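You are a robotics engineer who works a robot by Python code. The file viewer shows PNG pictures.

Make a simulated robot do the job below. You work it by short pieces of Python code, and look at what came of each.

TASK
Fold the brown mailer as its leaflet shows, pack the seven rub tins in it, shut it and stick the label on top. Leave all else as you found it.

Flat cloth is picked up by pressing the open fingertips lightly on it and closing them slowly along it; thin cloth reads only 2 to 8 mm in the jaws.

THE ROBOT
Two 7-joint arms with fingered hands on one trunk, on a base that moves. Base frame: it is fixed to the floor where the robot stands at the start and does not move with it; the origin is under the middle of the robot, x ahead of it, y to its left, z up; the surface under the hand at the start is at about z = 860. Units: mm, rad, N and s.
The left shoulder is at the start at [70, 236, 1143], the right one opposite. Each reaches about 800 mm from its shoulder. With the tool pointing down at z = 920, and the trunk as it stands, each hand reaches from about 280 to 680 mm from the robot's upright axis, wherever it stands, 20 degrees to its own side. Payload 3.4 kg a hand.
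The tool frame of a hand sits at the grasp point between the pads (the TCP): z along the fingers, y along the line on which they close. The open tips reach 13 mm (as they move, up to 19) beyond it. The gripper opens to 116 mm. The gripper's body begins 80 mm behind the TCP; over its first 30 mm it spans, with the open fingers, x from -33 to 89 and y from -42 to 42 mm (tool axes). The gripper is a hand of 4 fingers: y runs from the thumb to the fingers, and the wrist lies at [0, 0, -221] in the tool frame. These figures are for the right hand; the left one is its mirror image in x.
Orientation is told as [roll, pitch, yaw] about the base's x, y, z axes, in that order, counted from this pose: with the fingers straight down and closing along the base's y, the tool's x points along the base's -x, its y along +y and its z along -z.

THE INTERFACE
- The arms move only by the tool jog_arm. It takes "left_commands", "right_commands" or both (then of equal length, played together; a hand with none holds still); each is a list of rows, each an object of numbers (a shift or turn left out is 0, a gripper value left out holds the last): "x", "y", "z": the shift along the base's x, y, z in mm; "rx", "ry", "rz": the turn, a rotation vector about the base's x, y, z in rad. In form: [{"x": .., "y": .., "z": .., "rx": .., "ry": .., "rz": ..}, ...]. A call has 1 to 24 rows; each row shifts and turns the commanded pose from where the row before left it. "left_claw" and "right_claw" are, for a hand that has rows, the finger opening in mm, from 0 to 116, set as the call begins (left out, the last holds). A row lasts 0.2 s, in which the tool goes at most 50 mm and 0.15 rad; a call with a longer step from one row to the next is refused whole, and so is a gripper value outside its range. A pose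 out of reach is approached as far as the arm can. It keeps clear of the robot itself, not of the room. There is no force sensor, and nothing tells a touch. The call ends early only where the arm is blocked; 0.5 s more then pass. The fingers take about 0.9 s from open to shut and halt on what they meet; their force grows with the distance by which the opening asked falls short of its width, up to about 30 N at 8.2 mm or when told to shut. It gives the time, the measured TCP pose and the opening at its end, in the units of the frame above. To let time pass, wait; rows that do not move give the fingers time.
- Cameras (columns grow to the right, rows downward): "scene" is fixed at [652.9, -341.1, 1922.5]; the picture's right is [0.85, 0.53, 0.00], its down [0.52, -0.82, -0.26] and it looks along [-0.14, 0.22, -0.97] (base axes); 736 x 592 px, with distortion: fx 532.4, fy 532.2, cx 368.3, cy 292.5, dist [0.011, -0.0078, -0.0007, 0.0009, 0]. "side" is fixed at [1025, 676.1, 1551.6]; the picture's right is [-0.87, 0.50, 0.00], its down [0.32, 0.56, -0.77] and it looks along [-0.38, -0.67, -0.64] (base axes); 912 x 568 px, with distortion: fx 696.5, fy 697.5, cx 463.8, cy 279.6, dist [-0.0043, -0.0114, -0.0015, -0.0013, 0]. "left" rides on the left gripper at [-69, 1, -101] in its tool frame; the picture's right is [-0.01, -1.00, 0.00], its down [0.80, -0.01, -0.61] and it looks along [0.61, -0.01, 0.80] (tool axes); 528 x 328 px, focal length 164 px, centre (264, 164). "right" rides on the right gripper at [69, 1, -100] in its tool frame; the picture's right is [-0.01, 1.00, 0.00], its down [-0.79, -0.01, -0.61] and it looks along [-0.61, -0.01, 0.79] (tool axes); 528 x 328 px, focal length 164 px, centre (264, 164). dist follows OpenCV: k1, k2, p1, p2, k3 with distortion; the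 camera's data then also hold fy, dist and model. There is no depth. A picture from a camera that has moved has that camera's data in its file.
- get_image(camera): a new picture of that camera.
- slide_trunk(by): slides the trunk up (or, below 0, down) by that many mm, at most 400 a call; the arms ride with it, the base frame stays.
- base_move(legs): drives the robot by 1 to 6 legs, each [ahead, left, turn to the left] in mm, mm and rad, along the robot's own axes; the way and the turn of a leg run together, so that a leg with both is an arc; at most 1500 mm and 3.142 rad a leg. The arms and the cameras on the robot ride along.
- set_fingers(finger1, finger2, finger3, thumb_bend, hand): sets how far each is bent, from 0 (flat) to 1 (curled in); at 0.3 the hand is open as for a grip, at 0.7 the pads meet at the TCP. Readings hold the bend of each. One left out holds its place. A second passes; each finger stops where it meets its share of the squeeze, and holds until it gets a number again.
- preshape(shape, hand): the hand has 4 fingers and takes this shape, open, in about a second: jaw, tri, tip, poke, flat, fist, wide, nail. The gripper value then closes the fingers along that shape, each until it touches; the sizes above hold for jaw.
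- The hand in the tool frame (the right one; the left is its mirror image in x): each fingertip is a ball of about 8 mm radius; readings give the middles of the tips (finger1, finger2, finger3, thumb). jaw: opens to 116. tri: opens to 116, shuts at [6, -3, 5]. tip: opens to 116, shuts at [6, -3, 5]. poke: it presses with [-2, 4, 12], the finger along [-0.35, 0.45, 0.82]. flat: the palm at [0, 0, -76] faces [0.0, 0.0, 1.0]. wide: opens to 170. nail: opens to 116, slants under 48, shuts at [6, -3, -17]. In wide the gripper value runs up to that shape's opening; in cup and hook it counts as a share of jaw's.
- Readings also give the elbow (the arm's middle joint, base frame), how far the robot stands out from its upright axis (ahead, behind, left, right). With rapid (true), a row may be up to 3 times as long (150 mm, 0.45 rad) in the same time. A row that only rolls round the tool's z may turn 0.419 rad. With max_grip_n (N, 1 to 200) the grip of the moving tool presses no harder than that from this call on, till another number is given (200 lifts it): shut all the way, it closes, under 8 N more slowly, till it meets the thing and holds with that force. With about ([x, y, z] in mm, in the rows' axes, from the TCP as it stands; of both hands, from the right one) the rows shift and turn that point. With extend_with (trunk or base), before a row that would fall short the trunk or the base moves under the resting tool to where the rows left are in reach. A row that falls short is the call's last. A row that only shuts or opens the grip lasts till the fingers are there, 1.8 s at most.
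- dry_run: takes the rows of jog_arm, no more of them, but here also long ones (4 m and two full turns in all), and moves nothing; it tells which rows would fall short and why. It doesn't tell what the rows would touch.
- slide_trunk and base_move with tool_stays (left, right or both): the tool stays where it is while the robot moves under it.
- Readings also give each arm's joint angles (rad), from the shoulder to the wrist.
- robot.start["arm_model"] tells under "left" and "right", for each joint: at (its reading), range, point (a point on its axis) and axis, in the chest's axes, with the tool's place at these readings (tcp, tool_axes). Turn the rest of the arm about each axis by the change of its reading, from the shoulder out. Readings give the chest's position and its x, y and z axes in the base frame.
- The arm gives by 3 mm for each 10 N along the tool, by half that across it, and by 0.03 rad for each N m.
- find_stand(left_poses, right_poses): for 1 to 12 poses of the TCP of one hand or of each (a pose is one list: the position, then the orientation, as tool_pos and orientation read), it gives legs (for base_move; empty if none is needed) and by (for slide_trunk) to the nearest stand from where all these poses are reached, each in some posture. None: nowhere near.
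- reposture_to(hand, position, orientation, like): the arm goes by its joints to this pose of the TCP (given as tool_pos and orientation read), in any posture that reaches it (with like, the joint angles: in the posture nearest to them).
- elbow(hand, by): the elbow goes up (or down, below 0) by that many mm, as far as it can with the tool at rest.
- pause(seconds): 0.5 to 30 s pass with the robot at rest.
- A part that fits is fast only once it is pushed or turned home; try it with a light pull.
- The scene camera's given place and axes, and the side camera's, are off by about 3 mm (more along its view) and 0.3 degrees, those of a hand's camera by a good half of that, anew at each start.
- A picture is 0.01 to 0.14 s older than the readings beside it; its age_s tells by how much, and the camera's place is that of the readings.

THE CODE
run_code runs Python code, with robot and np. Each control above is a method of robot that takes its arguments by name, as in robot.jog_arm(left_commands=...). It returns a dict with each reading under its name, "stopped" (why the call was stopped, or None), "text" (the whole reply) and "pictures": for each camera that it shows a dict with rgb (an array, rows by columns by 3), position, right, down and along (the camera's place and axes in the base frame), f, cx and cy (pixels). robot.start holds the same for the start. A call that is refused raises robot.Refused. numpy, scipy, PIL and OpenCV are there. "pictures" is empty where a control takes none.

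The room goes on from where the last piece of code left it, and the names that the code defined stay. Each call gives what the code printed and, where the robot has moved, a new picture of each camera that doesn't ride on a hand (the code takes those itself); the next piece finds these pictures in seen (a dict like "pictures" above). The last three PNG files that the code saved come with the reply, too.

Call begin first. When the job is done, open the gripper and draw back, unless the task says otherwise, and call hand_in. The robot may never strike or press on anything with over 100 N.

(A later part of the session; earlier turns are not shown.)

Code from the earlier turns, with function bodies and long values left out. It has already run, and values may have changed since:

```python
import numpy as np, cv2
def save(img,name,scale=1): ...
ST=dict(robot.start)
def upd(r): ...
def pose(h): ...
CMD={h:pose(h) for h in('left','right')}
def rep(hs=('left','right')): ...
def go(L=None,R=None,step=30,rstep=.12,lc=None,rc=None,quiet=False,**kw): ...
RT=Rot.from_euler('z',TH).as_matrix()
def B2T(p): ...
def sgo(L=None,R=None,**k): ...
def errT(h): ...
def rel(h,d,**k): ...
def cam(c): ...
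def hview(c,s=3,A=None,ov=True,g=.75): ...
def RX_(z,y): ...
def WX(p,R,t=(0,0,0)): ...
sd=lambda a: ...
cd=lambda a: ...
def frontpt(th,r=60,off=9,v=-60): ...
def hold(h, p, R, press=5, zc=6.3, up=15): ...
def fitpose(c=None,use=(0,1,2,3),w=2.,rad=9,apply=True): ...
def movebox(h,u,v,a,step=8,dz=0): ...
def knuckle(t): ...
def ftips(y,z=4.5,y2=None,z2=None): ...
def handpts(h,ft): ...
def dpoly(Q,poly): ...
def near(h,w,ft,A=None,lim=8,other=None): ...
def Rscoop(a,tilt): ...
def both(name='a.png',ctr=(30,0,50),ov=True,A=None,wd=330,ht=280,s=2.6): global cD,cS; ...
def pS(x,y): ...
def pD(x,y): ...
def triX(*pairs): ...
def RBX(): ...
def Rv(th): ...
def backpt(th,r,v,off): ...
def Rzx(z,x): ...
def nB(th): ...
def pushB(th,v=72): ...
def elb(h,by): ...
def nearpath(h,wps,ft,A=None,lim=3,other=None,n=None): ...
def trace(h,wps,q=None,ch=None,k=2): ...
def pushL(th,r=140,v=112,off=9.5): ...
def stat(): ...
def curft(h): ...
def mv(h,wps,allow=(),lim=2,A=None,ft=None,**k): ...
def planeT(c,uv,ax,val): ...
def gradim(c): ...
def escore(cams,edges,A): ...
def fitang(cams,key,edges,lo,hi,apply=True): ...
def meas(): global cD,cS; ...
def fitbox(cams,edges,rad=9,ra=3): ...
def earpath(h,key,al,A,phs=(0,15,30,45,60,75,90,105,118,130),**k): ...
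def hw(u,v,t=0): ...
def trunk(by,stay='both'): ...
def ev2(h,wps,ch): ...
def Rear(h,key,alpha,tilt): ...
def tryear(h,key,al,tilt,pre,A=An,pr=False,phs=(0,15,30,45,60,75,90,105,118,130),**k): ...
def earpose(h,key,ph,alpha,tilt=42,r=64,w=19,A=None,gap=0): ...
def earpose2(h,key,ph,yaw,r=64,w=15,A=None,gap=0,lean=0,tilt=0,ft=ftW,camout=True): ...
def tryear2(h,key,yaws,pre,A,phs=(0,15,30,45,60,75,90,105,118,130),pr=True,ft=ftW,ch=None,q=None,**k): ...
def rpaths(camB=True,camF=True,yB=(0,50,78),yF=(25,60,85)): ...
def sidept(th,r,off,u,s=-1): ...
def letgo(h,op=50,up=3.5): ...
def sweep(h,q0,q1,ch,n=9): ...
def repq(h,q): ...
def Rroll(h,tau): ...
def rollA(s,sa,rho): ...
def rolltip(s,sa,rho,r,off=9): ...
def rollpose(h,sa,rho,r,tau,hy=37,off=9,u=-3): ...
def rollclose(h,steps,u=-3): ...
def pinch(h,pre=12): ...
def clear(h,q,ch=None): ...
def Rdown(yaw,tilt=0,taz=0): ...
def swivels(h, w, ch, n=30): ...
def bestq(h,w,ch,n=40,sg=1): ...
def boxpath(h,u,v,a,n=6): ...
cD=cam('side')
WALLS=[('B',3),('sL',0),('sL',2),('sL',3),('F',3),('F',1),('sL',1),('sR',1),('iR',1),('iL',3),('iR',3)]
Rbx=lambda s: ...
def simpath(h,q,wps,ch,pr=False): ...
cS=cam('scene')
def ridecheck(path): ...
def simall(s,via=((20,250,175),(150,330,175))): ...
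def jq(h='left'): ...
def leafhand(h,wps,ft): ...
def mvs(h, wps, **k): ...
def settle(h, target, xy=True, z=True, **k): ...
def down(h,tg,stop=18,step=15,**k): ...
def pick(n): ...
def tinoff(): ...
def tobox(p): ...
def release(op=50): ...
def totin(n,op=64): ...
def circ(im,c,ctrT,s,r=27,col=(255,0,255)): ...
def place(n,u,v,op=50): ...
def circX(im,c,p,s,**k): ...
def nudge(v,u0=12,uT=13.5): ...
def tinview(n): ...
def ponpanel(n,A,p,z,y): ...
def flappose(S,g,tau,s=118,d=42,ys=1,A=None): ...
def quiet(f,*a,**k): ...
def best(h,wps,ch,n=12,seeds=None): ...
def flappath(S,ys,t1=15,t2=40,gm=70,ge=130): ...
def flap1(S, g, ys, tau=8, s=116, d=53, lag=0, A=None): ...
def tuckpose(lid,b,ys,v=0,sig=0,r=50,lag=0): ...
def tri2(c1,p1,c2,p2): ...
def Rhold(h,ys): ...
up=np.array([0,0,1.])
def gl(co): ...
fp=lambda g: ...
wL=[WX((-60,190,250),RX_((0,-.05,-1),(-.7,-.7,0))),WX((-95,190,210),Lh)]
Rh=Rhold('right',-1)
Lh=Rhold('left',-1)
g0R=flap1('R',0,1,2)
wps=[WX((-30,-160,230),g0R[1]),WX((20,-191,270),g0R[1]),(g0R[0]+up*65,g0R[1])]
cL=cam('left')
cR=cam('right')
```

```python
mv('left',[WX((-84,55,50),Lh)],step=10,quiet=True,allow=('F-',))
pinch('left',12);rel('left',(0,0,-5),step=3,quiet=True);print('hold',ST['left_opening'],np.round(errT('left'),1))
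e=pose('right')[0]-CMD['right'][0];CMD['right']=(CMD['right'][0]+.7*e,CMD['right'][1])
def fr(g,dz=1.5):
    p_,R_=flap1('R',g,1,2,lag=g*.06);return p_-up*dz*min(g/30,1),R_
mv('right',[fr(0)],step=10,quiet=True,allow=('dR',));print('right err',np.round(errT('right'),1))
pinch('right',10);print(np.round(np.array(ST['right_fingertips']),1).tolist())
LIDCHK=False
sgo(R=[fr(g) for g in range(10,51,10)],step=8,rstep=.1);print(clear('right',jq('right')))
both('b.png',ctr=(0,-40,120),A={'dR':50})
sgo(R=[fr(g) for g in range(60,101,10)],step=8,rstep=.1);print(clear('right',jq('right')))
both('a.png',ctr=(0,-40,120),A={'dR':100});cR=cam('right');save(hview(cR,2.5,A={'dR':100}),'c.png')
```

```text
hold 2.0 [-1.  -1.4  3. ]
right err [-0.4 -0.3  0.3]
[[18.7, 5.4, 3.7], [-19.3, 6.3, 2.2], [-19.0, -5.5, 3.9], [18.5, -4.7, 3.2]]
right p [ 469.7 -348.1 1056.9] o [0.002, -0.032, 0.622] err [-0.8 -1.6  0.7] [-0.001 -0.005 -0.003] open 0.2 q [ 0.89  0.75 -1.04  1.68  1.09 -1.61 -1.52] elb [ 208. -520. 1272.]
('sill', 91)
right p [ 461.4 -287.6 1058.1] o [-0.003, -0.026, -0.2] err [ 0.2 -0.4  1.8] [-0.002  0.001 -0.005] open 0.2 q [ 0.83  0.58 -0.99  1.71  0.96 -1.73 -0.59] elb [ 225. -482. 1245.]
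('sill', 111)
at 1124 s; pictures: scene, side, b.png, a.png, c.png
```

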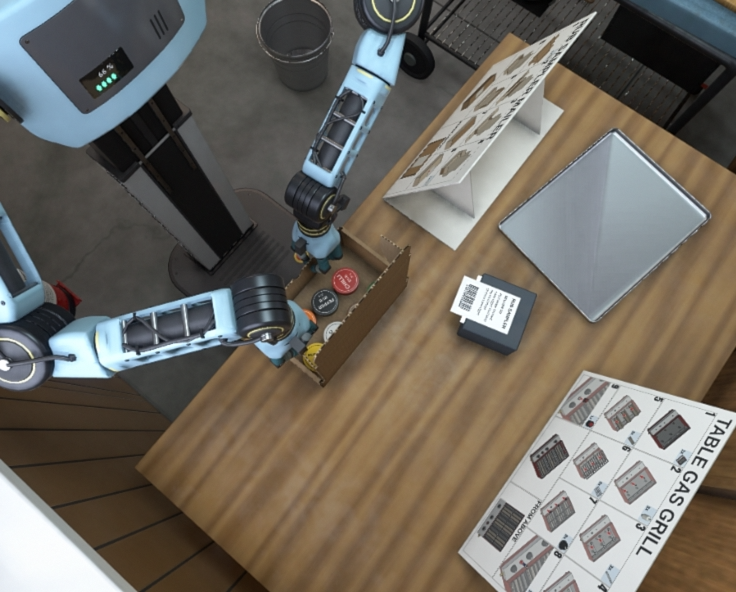

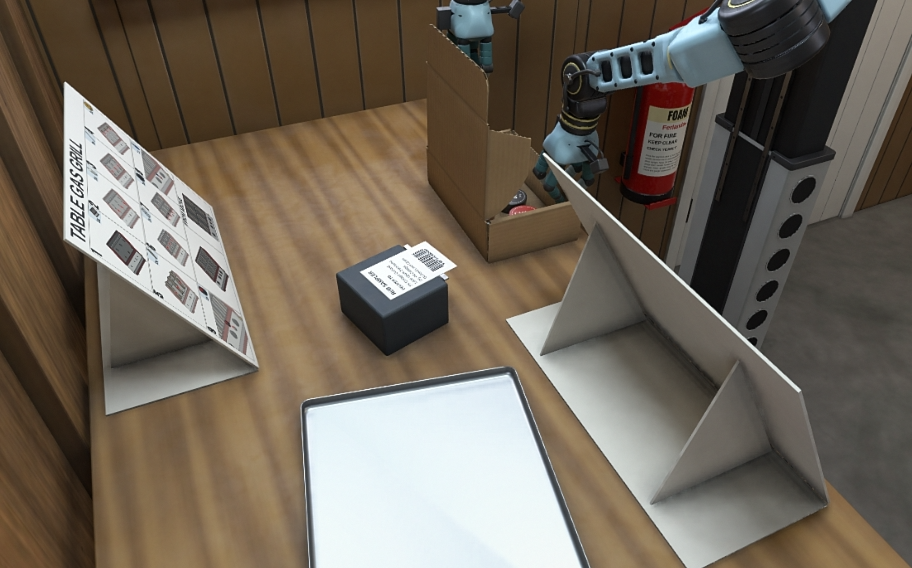

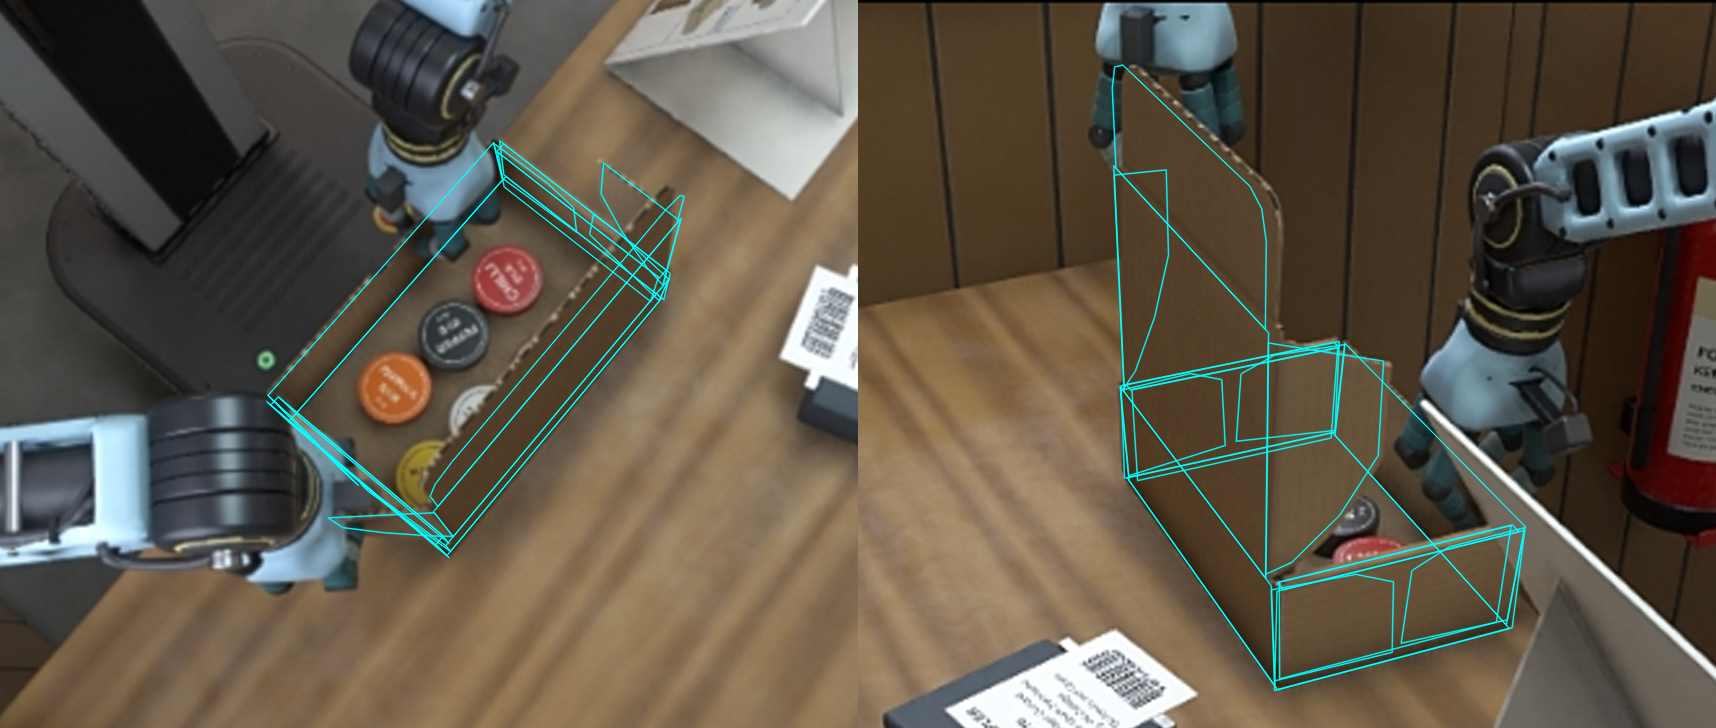

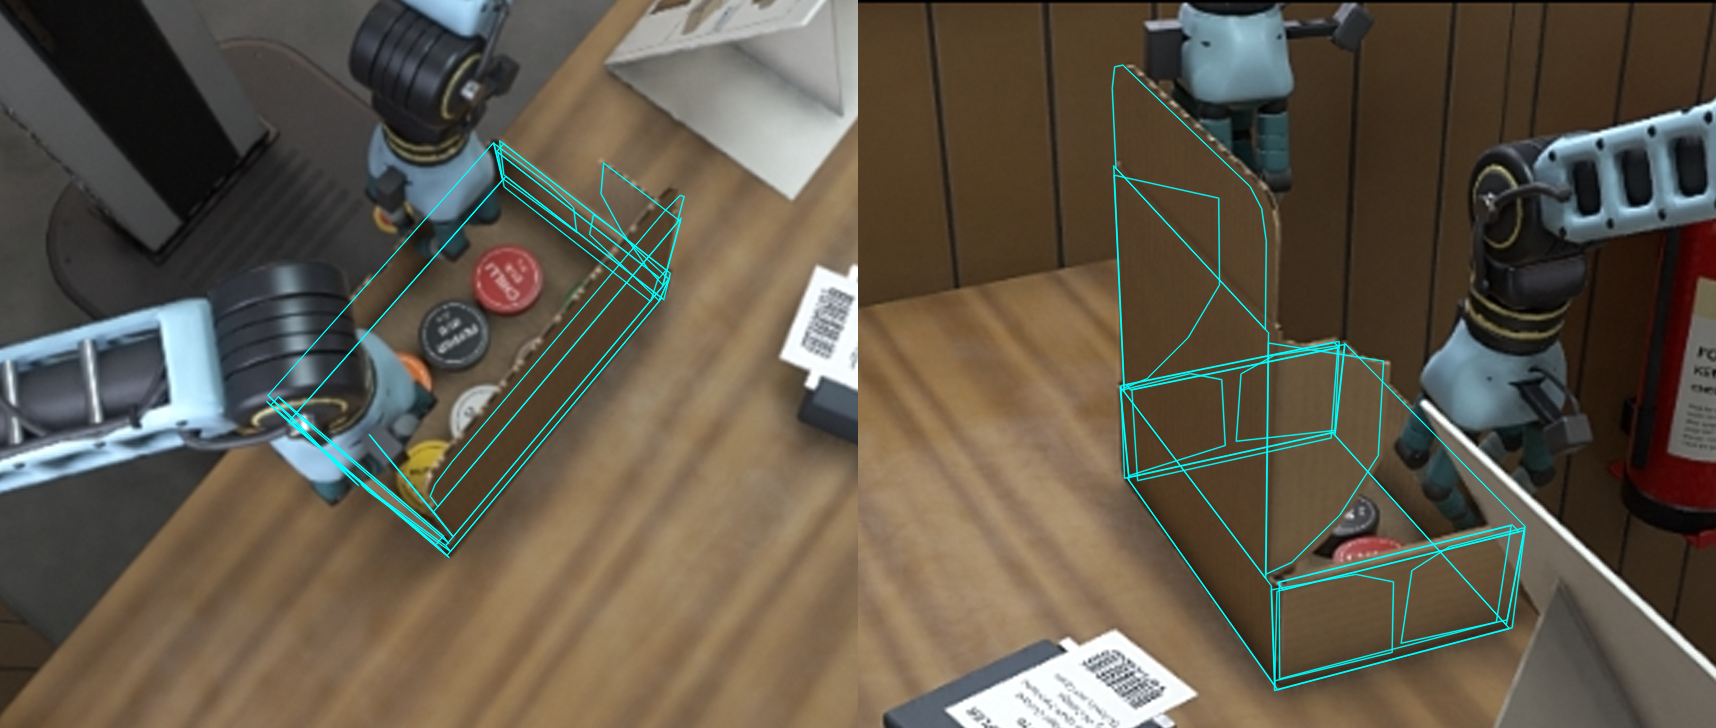

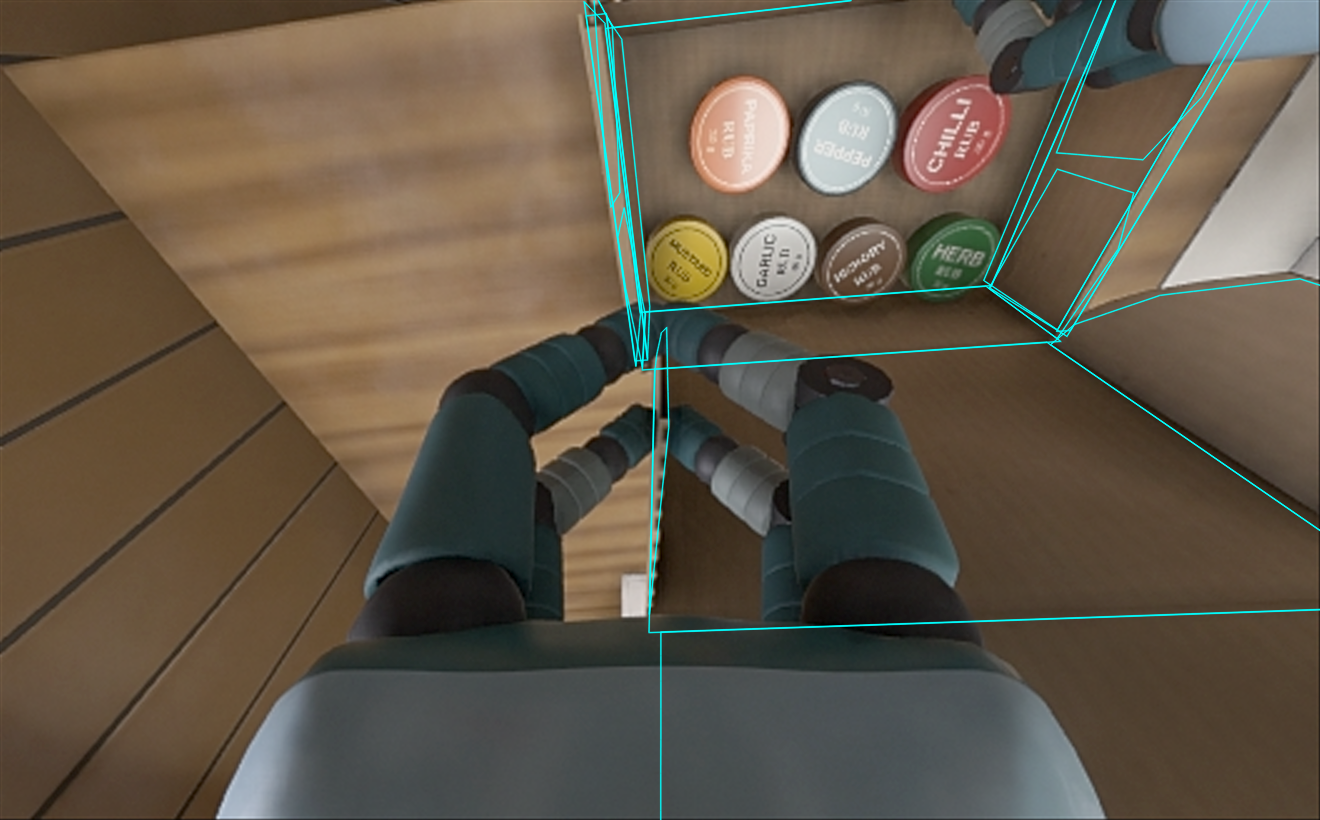

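```python
sgo(R=[fr(g) for g in(110,120,128)],step=8,rstep=.1);upd(robot.pause(seconds=.5))
cR=cam('right');save(hview(cR,2.5,A={'dR':128}),'b.png')
sgo(R=[fr(g) for g in(120,110,100,92,86)],step=8,rstep=.1,quiet=True)
go(R=[(None,None)],rc=30,quiet=True);upd(robot.pause(seconds=.8))
rel('right',(0,0,42),step=15,quiet=True)
cR=cam('right');both('a.png',ctr=(0,-40,120),A={'dR':85});fitbox([cS,cD],WALLS,6,3)
print(fitang([cS,cD],'lid',[('tuck',3),('dL',5)],-8,12),fitang([cS,cR],'dR',[('dR',2),('dR',3),('dR',4)],60,110),fitang([cS,cD],'dL',[('dL',2),('dL',3),('dL',4)],60,110))
both('a.png',ctr=(0,-40,120));save(hview(cR,2.5),'c.png')
```

```text
right p [ 477.9 -257.8 1055.9] o [-0.004, -0.021, -0.657] err [-0.1 -0.5 -0.3] [ 0.004  0.005 -0.002] open 0.4 q [ 0.83  0.42 -0.96  1.59  0.86 -1.78 -0.15] elb [ 239. -448. 1233.]
box {'u': -58.9, 'v': 96.1, 'a': -0.2}
(2.5, 2.4) (84.5, 1.88) (85.0, 1.86)
at 1132 s; pictures: scene, side, b.png, a.png, c.png
```

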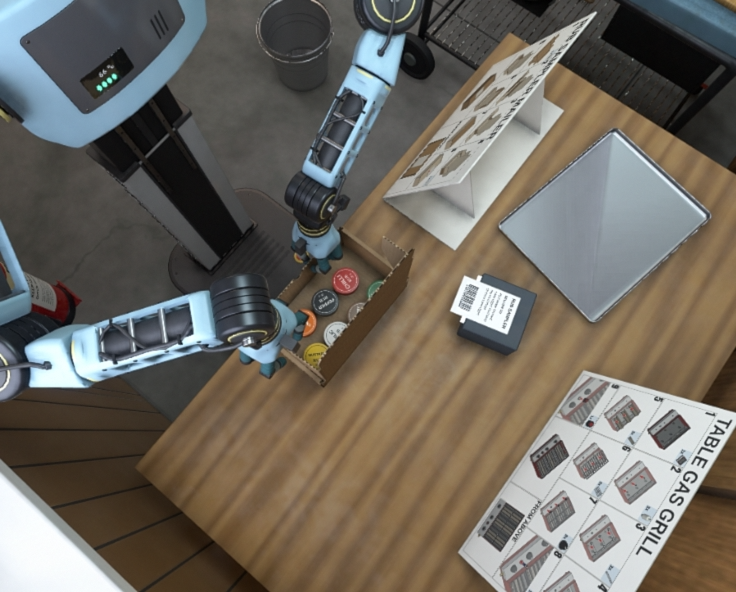

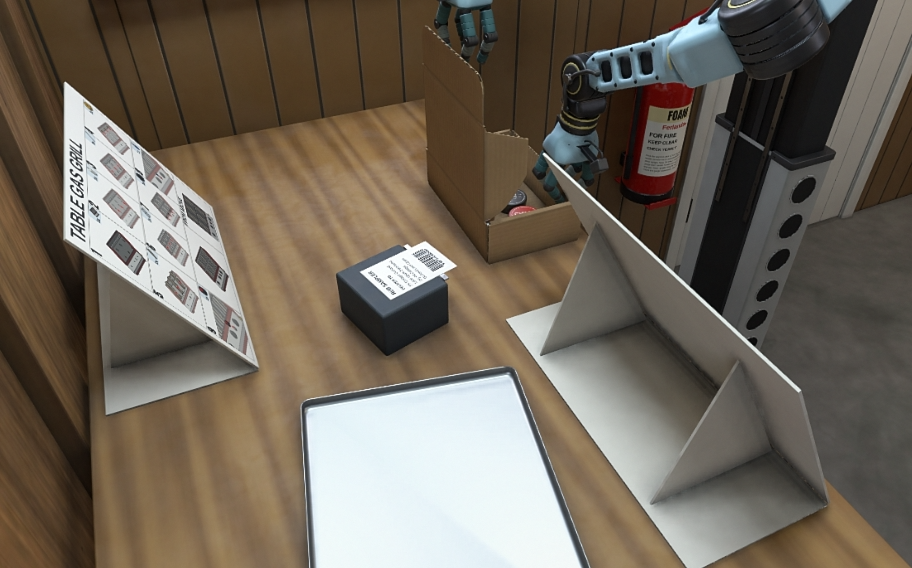

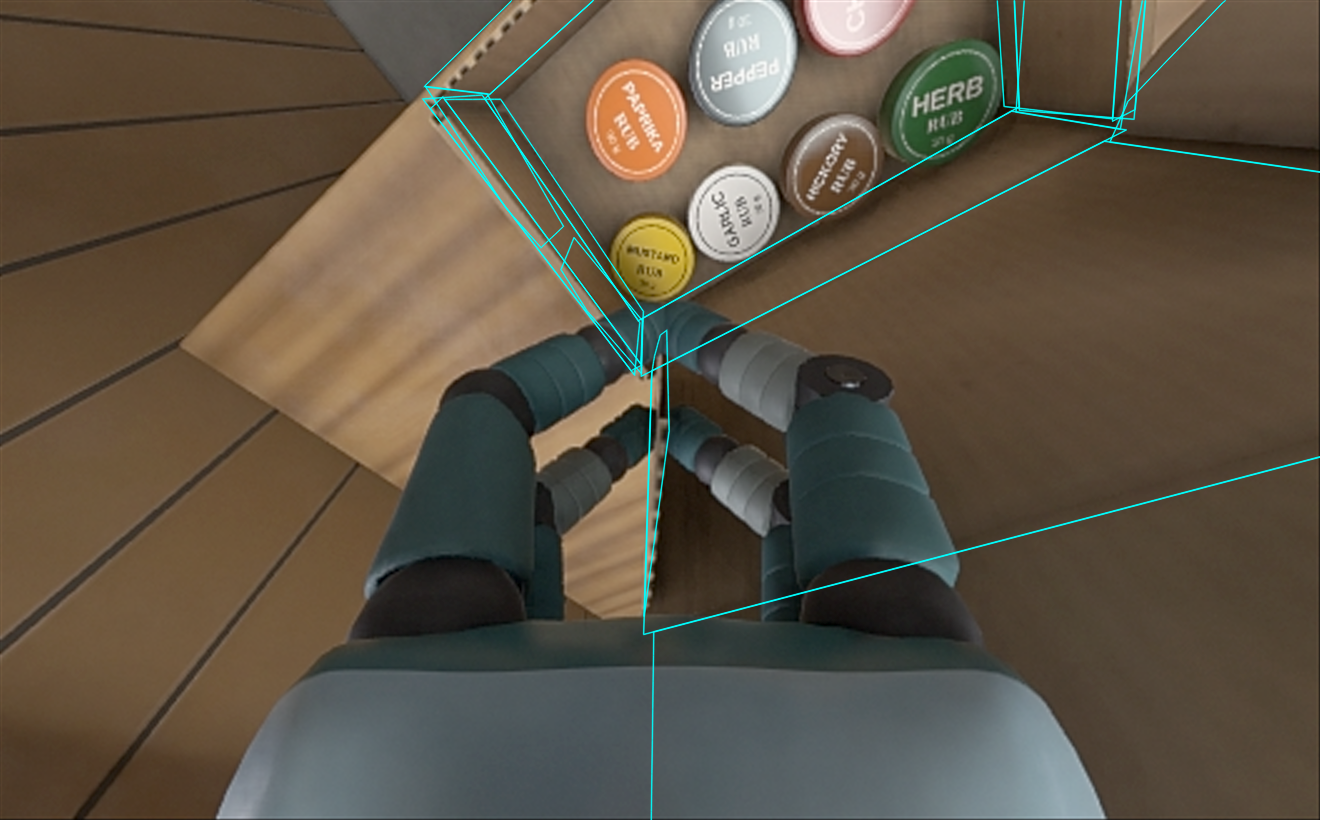

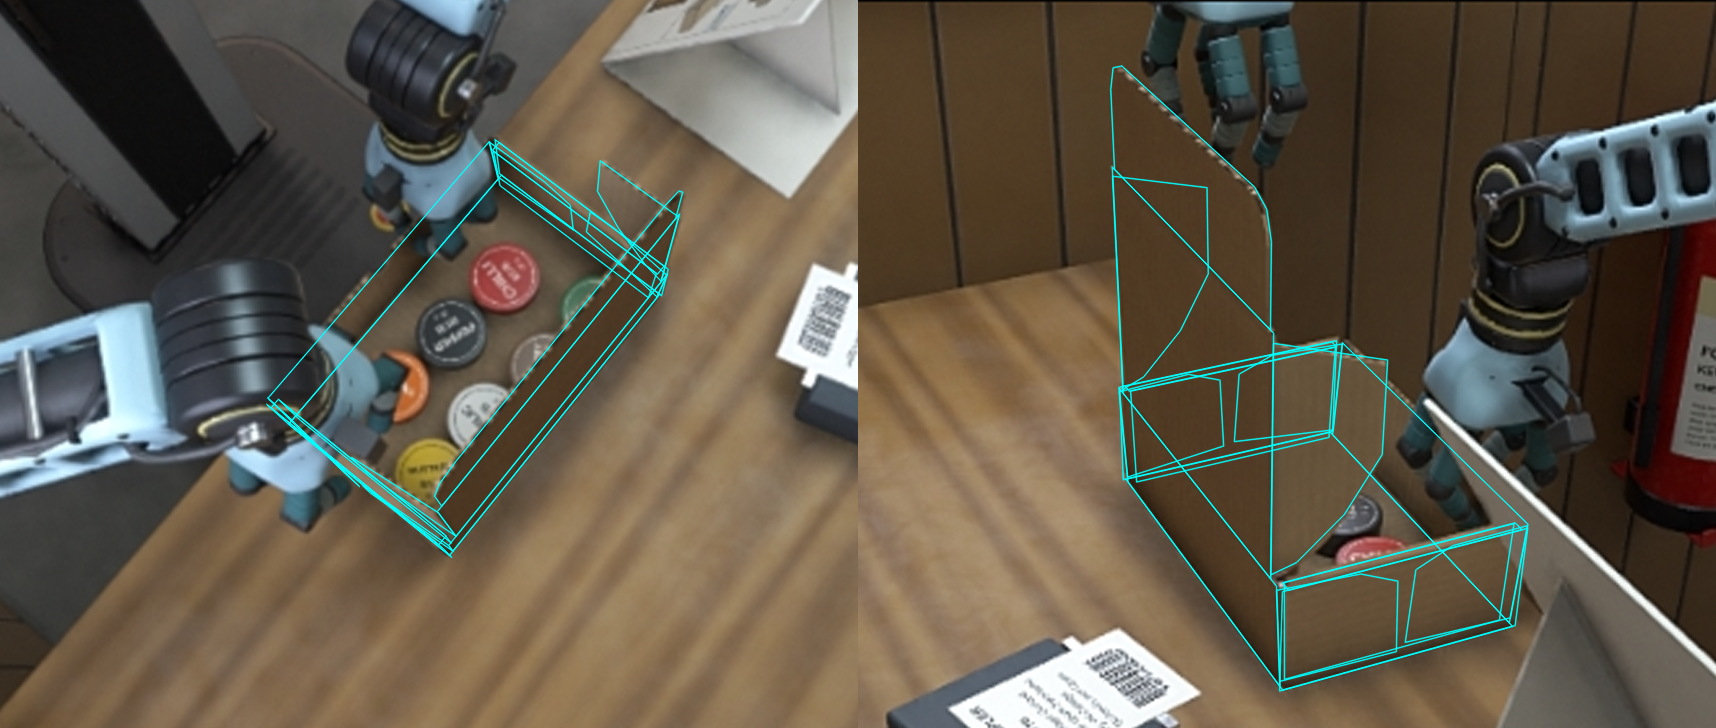

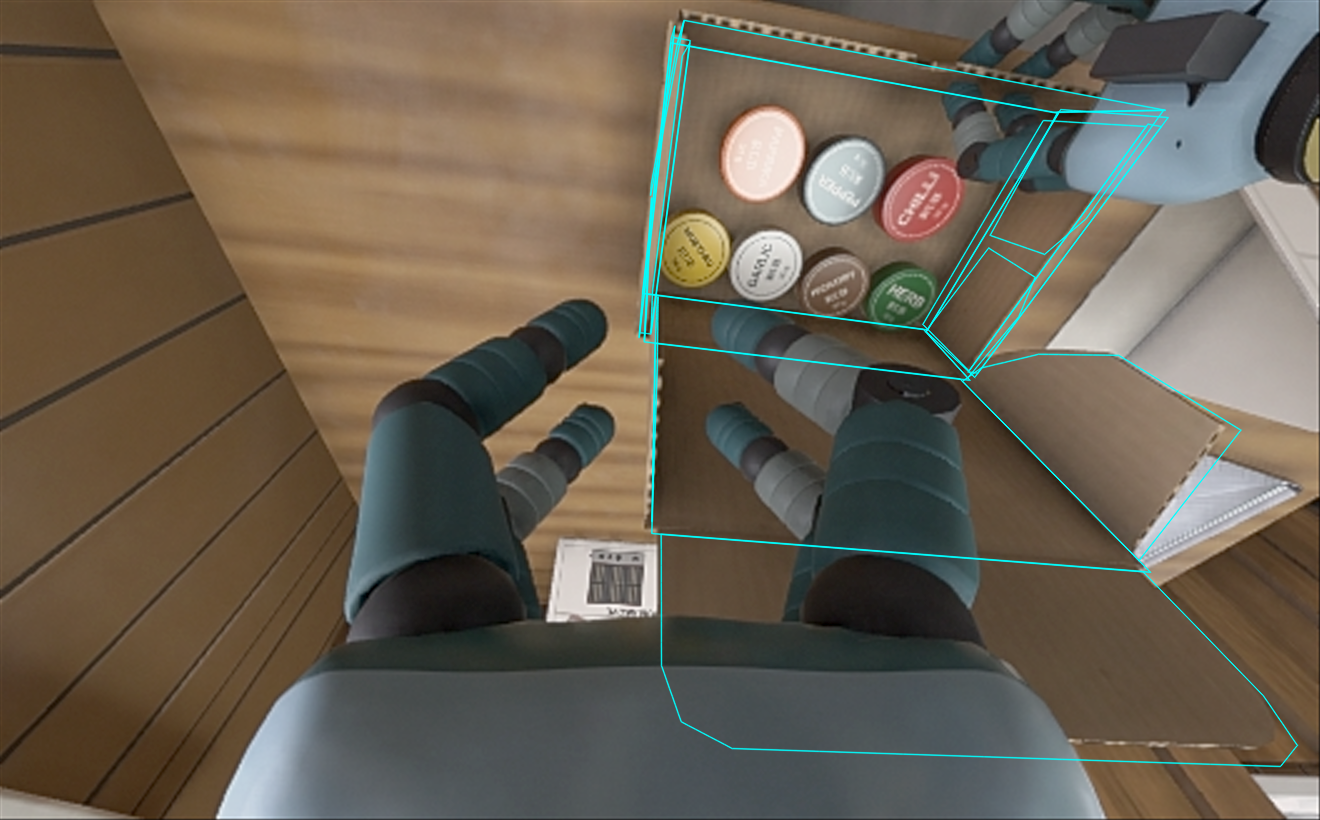

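```python
def tk(b,sig=15,v=-25,r=48):
    lid=2.5-14.5*np.clip((b-25)/80,0,1);lag=-8*min(b/15,1)*np.clip(1-(b-30)/50,0,1)
    return tuckpose(lid,b,1,v,sig,r,lag),{'lid':lid,'tuck':b}
t0_=tk(0)[0]
wps=[WX((10,-150,300),RX_((0,.1,-1),(-.7,.7,0))),WX((30,-80,350),t0_[1]),(t0_[0]-t0_[1][:,2]*55,t0_[1])]
LIDCHK=False
trace('right',wps+[tk(b)[0] for b in np.linspace(0,110,12)],k=3)
for b in(0,40,80,110):
    w_,A_=tk(b);print(b,near('right',w_,ftips(7),A_,lim=15,other=(CMD['left'],curft('left'))))
print(np.round(RT.T@CMD['right'][1],2))
```

```text
[ 0.91  0.68 -0.96  1.8   1.1  -1.78 -0.9 ] True ('sill', 101) [-262. -253.  409.]
    [ 0.96  0.73 -0.93  1.81  1.2  -1.79 -1.2 ] True ('sill', 100) [-264. -266.  423.]
    [ 1.    0.77 -0.9   1.81  1.29 -1.81 -1.5 ] True ('sill', 102) [-265. -275.  436.]
    [ 1.05  0.72 -0.9   1.78  1.33 -1.79 -1.76] True ('sill', 113) [-253. -264.  441.]
    [ 1.09  0.66 -0.9   1.73  1.37 -1.79 -2.03] True ('sill', 127) [-240. -250.  446.]
    [ 1.16  0.54 -0.93  1.56  1.38 -1.77 -2.25] True ('sill', 154) [-219. -221.  454.]
    [ 1.21  0.38 -0.99  1.31  1.31 -1.7  -2.34] True ('sill', 189) [-201. -180.  457.]
    [ 1.12  0.42 -1.02  1.43  1.22 -1.58 -2.3 ] True ('sill', 169) [-212. -189.  436.]
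    [ 1.03  0.56 -1.06  1.75  1.02 -1.43 -2.18] True ('sill', 132) [-235. -224.  422.]
    [ 0.95  0.66 -1.11  1.96  0.76 -1.31 -2.07] True ('sill', 107) [-256. -248.  411.]
    [ 0.87  0.72 -1.16  2.07  0.47 -1.2  -1.97] True ('sill', 90) [-275. -260.  399.]
    [ 0.78  0.74 -1.21  2.11  0.18 -1.11 -1.88] True ('sill', 78) [-292. -266.  386.]
    [ 0.67  0.75 -1.25  2.09 -0.15 -1.02 -1.77] True ('sill', 71) [-309. -266.  370.]
    [ 0.57  0.72 -1.27  2.01 -0.54 -0.94 -1.61] True ('sill', 70) [-326. -261.  352.]
    [ 0.48  0.66 -1.29  1.84 -0.99 -0.88 -1.35] True ('sill', 81) [-339. -246.  332.]
    [ 0.45  0.6  -1.31  1.67 -1.31 -0.92 -1.13] True ('sill', 95) [-340. -232.  321.]
0 ['tuck-tip3 -2', 'tuck-dist3 4']
40 ['tuck-tip0 -3', 'tuck-dist2 2']
80 ['tuck-tip1 -2', 'tuck-dist0 4']
110 ['tuck-tip3 -2', 'tuck-dist3 4']
[[-0.99 -0.14  0.03]
 [-0.14  0.99  0.01]
 [-0.03  0.   -1.  ]]
at 1132 s; pictures: none, as the robot has not moved
```

```python
go(R=[(None,None)],rc=36,quiet=True)
for w_ in wps:
    mvs('right',[w_],step=30);print(clear('right',jq('right')),np.round(B2T(ST['right_elbow'])))
mv('right',[(t0_[0]-t0_[1][:,2]*35,t0_[1])],step=12)
cR=cam('right');save(hview(cR,2.5),'b.png');both('a.png',ctr=(0,0,170))
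```

```text
('sill', 102) [-263. -273.  435.]
('sill', 140) [-227. -236.  448.]
('sill', 194) [-200. -179.  465.]
right p [ 544.5 -222.2 1183.1] o [0.007, -0.264, 1.464] err [-0.4 -0.2  0.6] [ 0.002 -0.002  0.003] open 36.1 q [ 1.2   0.38 -0.97  1.33  1.3  -1.71 -2.33] elb [ 294. -437. 1315.]
at 1138 s; pictures: scene, side, b.png, a.png
```

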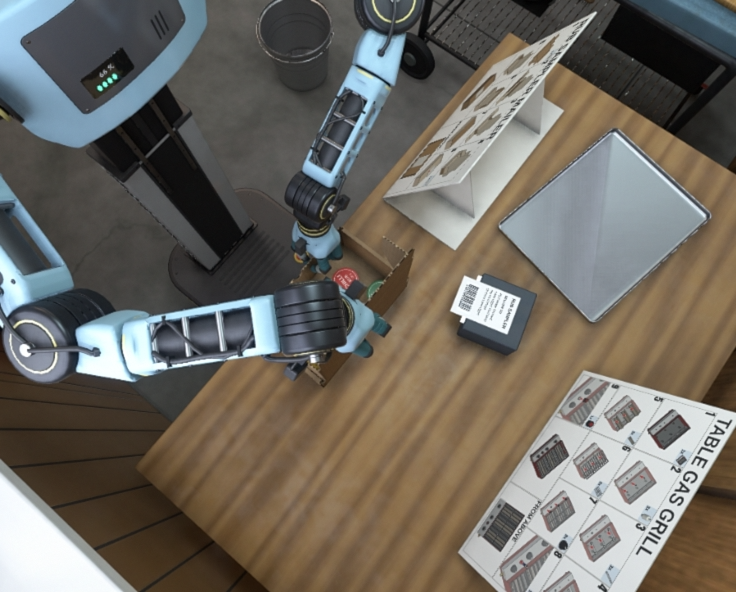

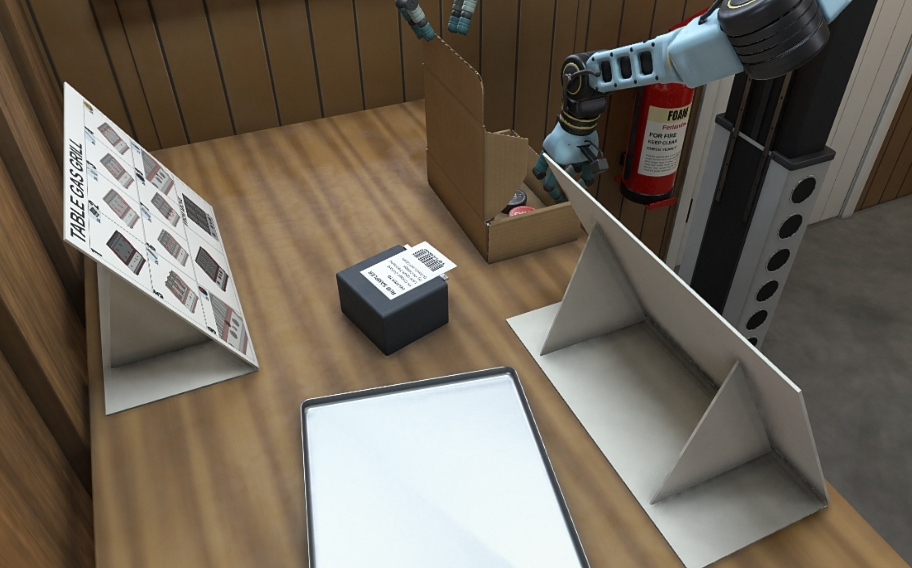

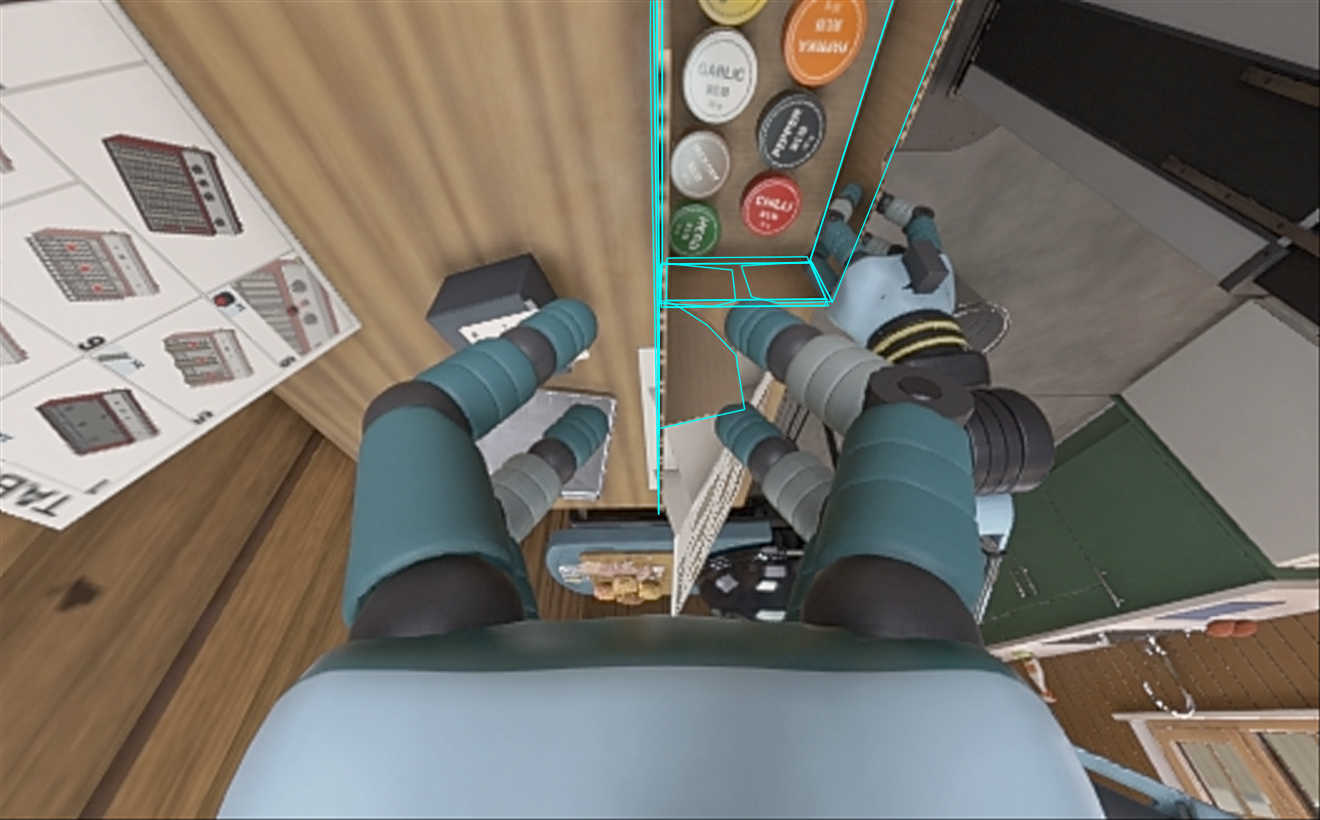

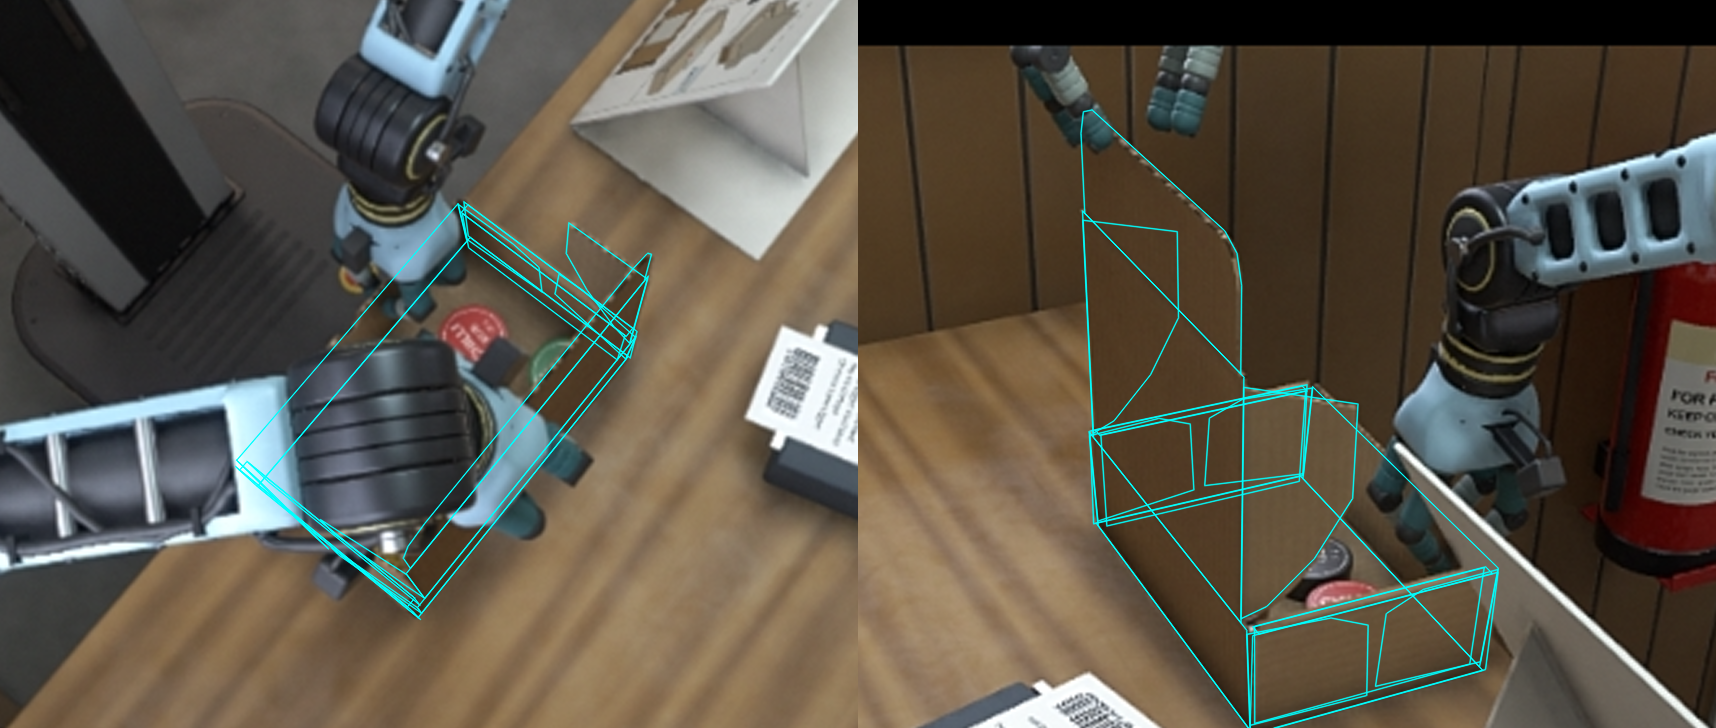

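```python
mv('right',[t0_],step=10,quiet=True,allow=('tuck',))
pinch('right',12);print(np.round(np.array(ST['right_fingertips']),1).tolist(),np.round(errT('right'),1))
sgo(R=[tk(b)[0] for b in(8,16,24,32,40,46)],step=8,rstep=.1)
both('a.png',ctr=(0,0,170),A=tk(46)[1]);cR=cam('right');save(hview(cR,2.5,A=tk(46)[1]),'b.png')
```

```text
[[18.7, 7.5, 4.6], [-18.7, 6.7, 3.8], [-19.0, -5.3, 4.0], [19.2, -4.9, 3.4]] [0.6 2.4 0.8]
right p [ 517.8 -207.8 1139.3] o [-0.837, -0.183, 1.651] err [-2.9  2.5  4.6] [ 0.006  0.003 -0.005] open 0.1 q [ 0.84  0.72 -1.18  2.11  0.36 -1.19 -1.92] elb [ 207. -511. 1254.]
at 1147 s; pictures: scene, side, a.png, b.png
```

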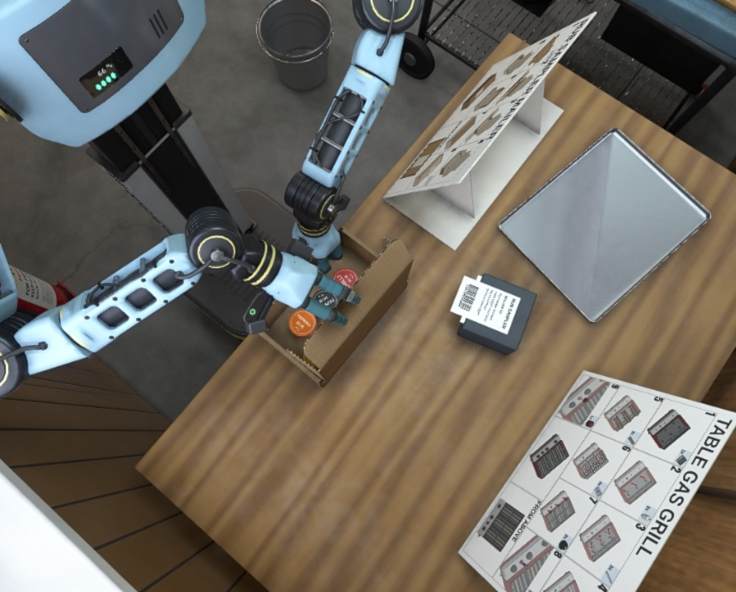

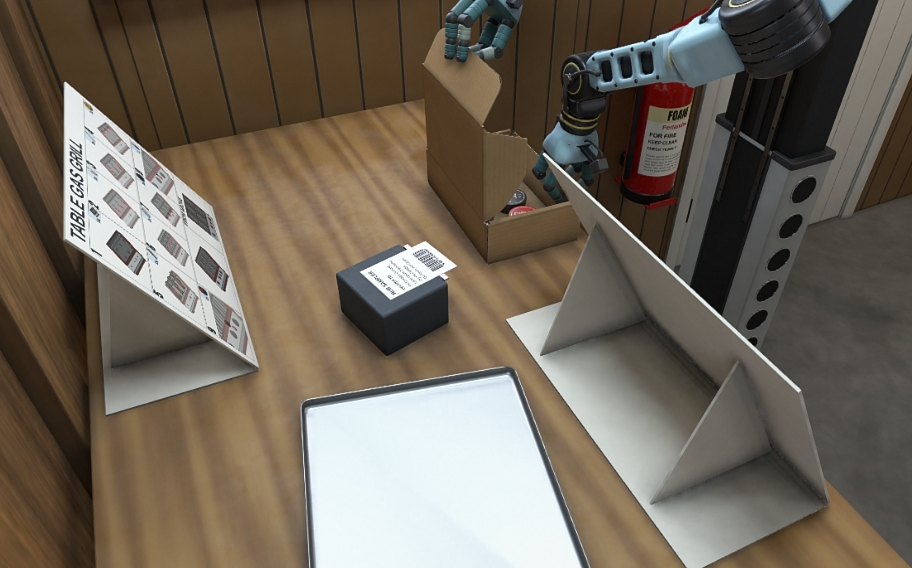

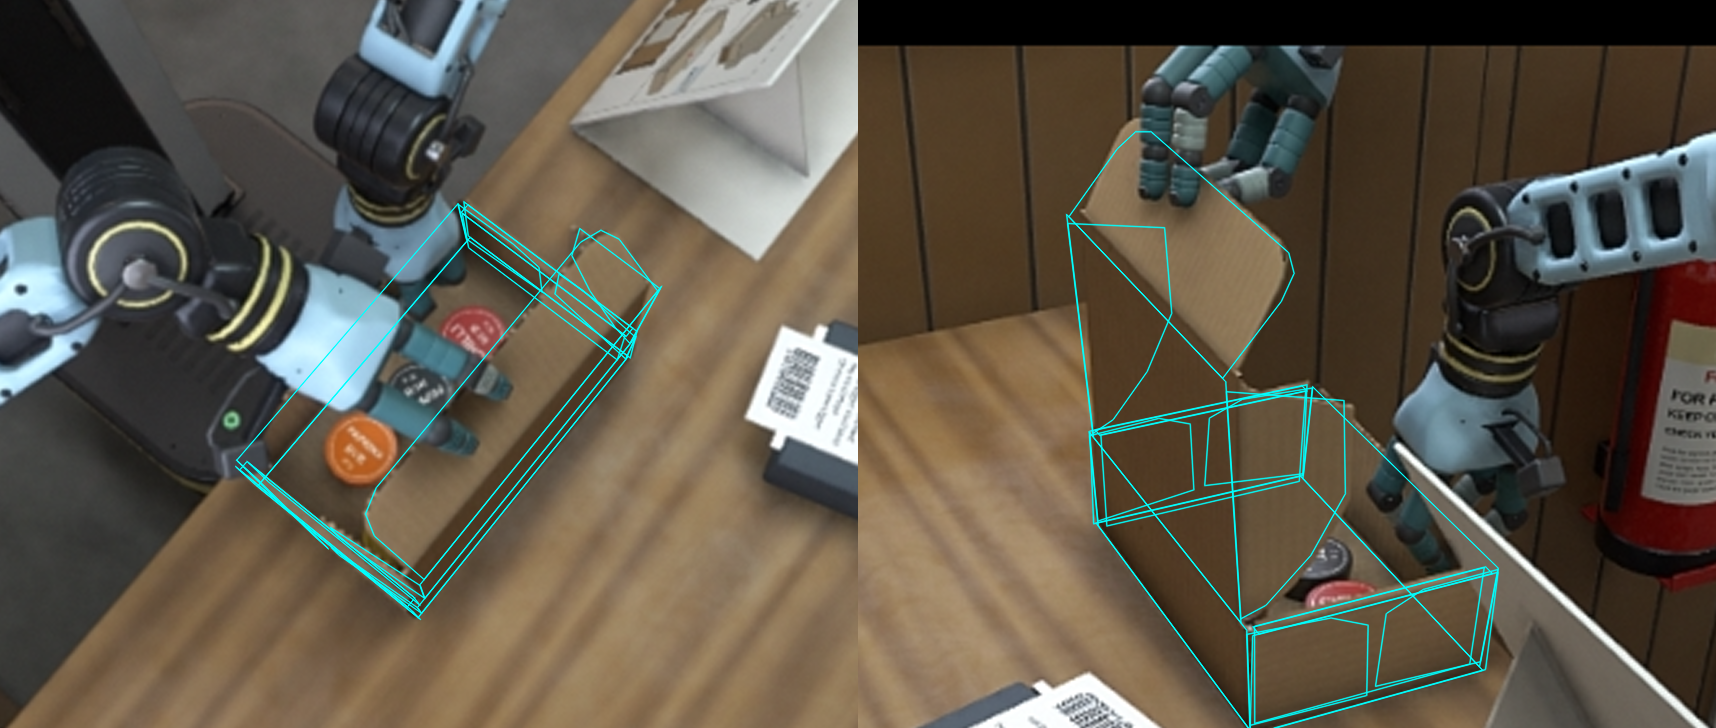

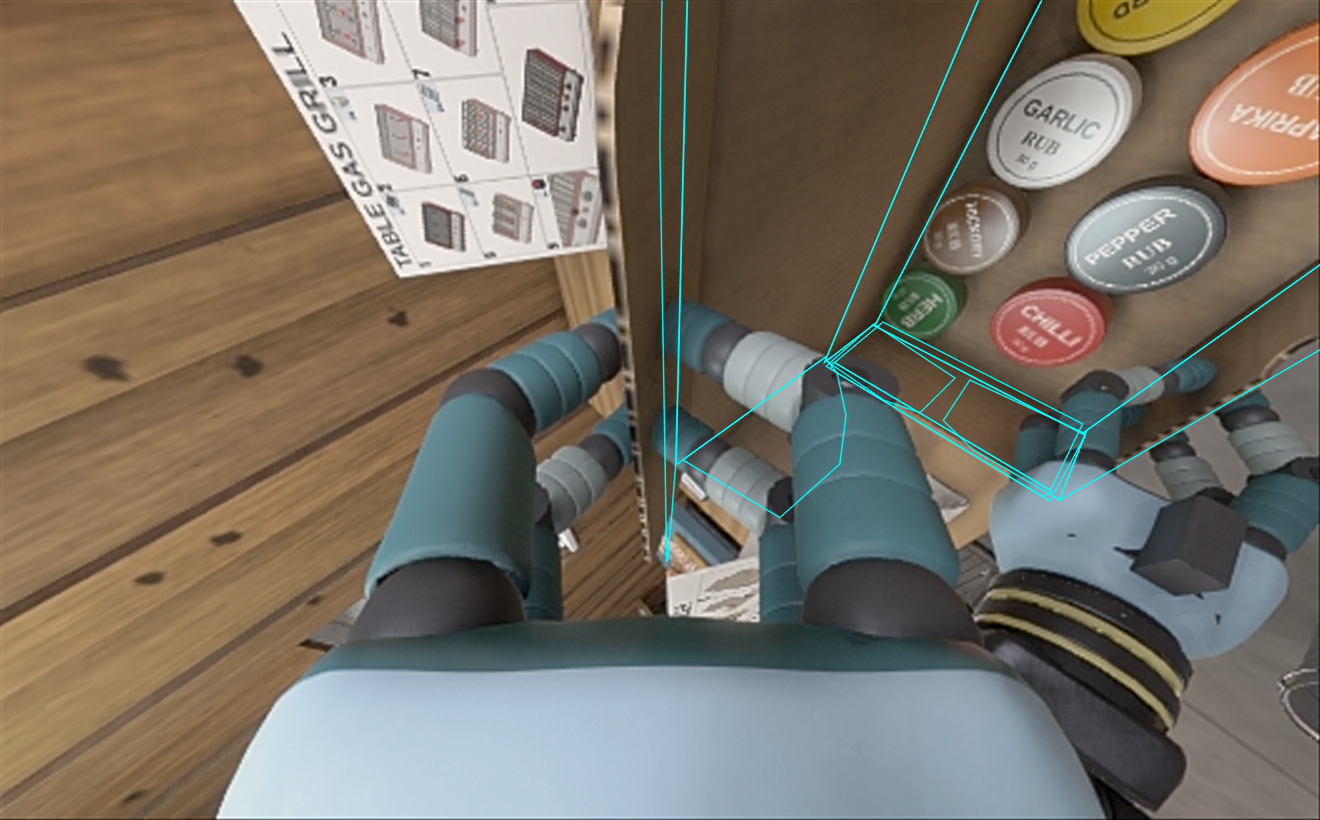

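```python
def tk(b,sig=15,v=-25,r=48):
    lid=2.5-16.5*np.clip((b-25)/80,0,1);lag=-8*min(b/15,1)*np.clip(1-(b-30)/160,0,1)
    return tuckpose(lid,b,1,v,sig,r,lag),{'lid':lid,'tuck':b}
sgo(R=[tk(b)[0] for b in(54,62,70,78)],step=8,rstep=.1);print(clear('right',jq('right')))
both('b.png',ctr=(0,0,170),A=tk(78)[1])
sgo(R=[tk(b)[0] for b in(86,94,102,108)],step=8,rstep=.1);print(clear('right',jq('right')))
both('a.png',ctr=(0,0,170),A=tk(108)[1]);cR=cam('right');save(hview(cR,2.5,A=tk(108)[1]),'c.png')
```

```text
right p [ 526.2 -209.  1119.3] o [-1.276, -0.081, 1.712] err [-1.   2.   5.6] [ 0.003 -0.006 -0.001] open 0.1 q [ 0.6   0.73 -1.28  2.04 -0.47 -0.97 -1.65] elb [ 166. -506. 1217.]
('sill', 72)
right p [ 537.8 -210.6 1091.7] o [-1.664, 0.024, 1.726] err [-0.1  1.5  3.5] [ 0.    -0.007  0.003] open 0.1 q [ 0.48  0.6  -1.33  1.67 -1.3  -0.92 -1.13] elb [ 155. -477. 1182.]
('sill', 97)
at 1151 s; pictures: scene, side, b.png, a.png, c.png
```

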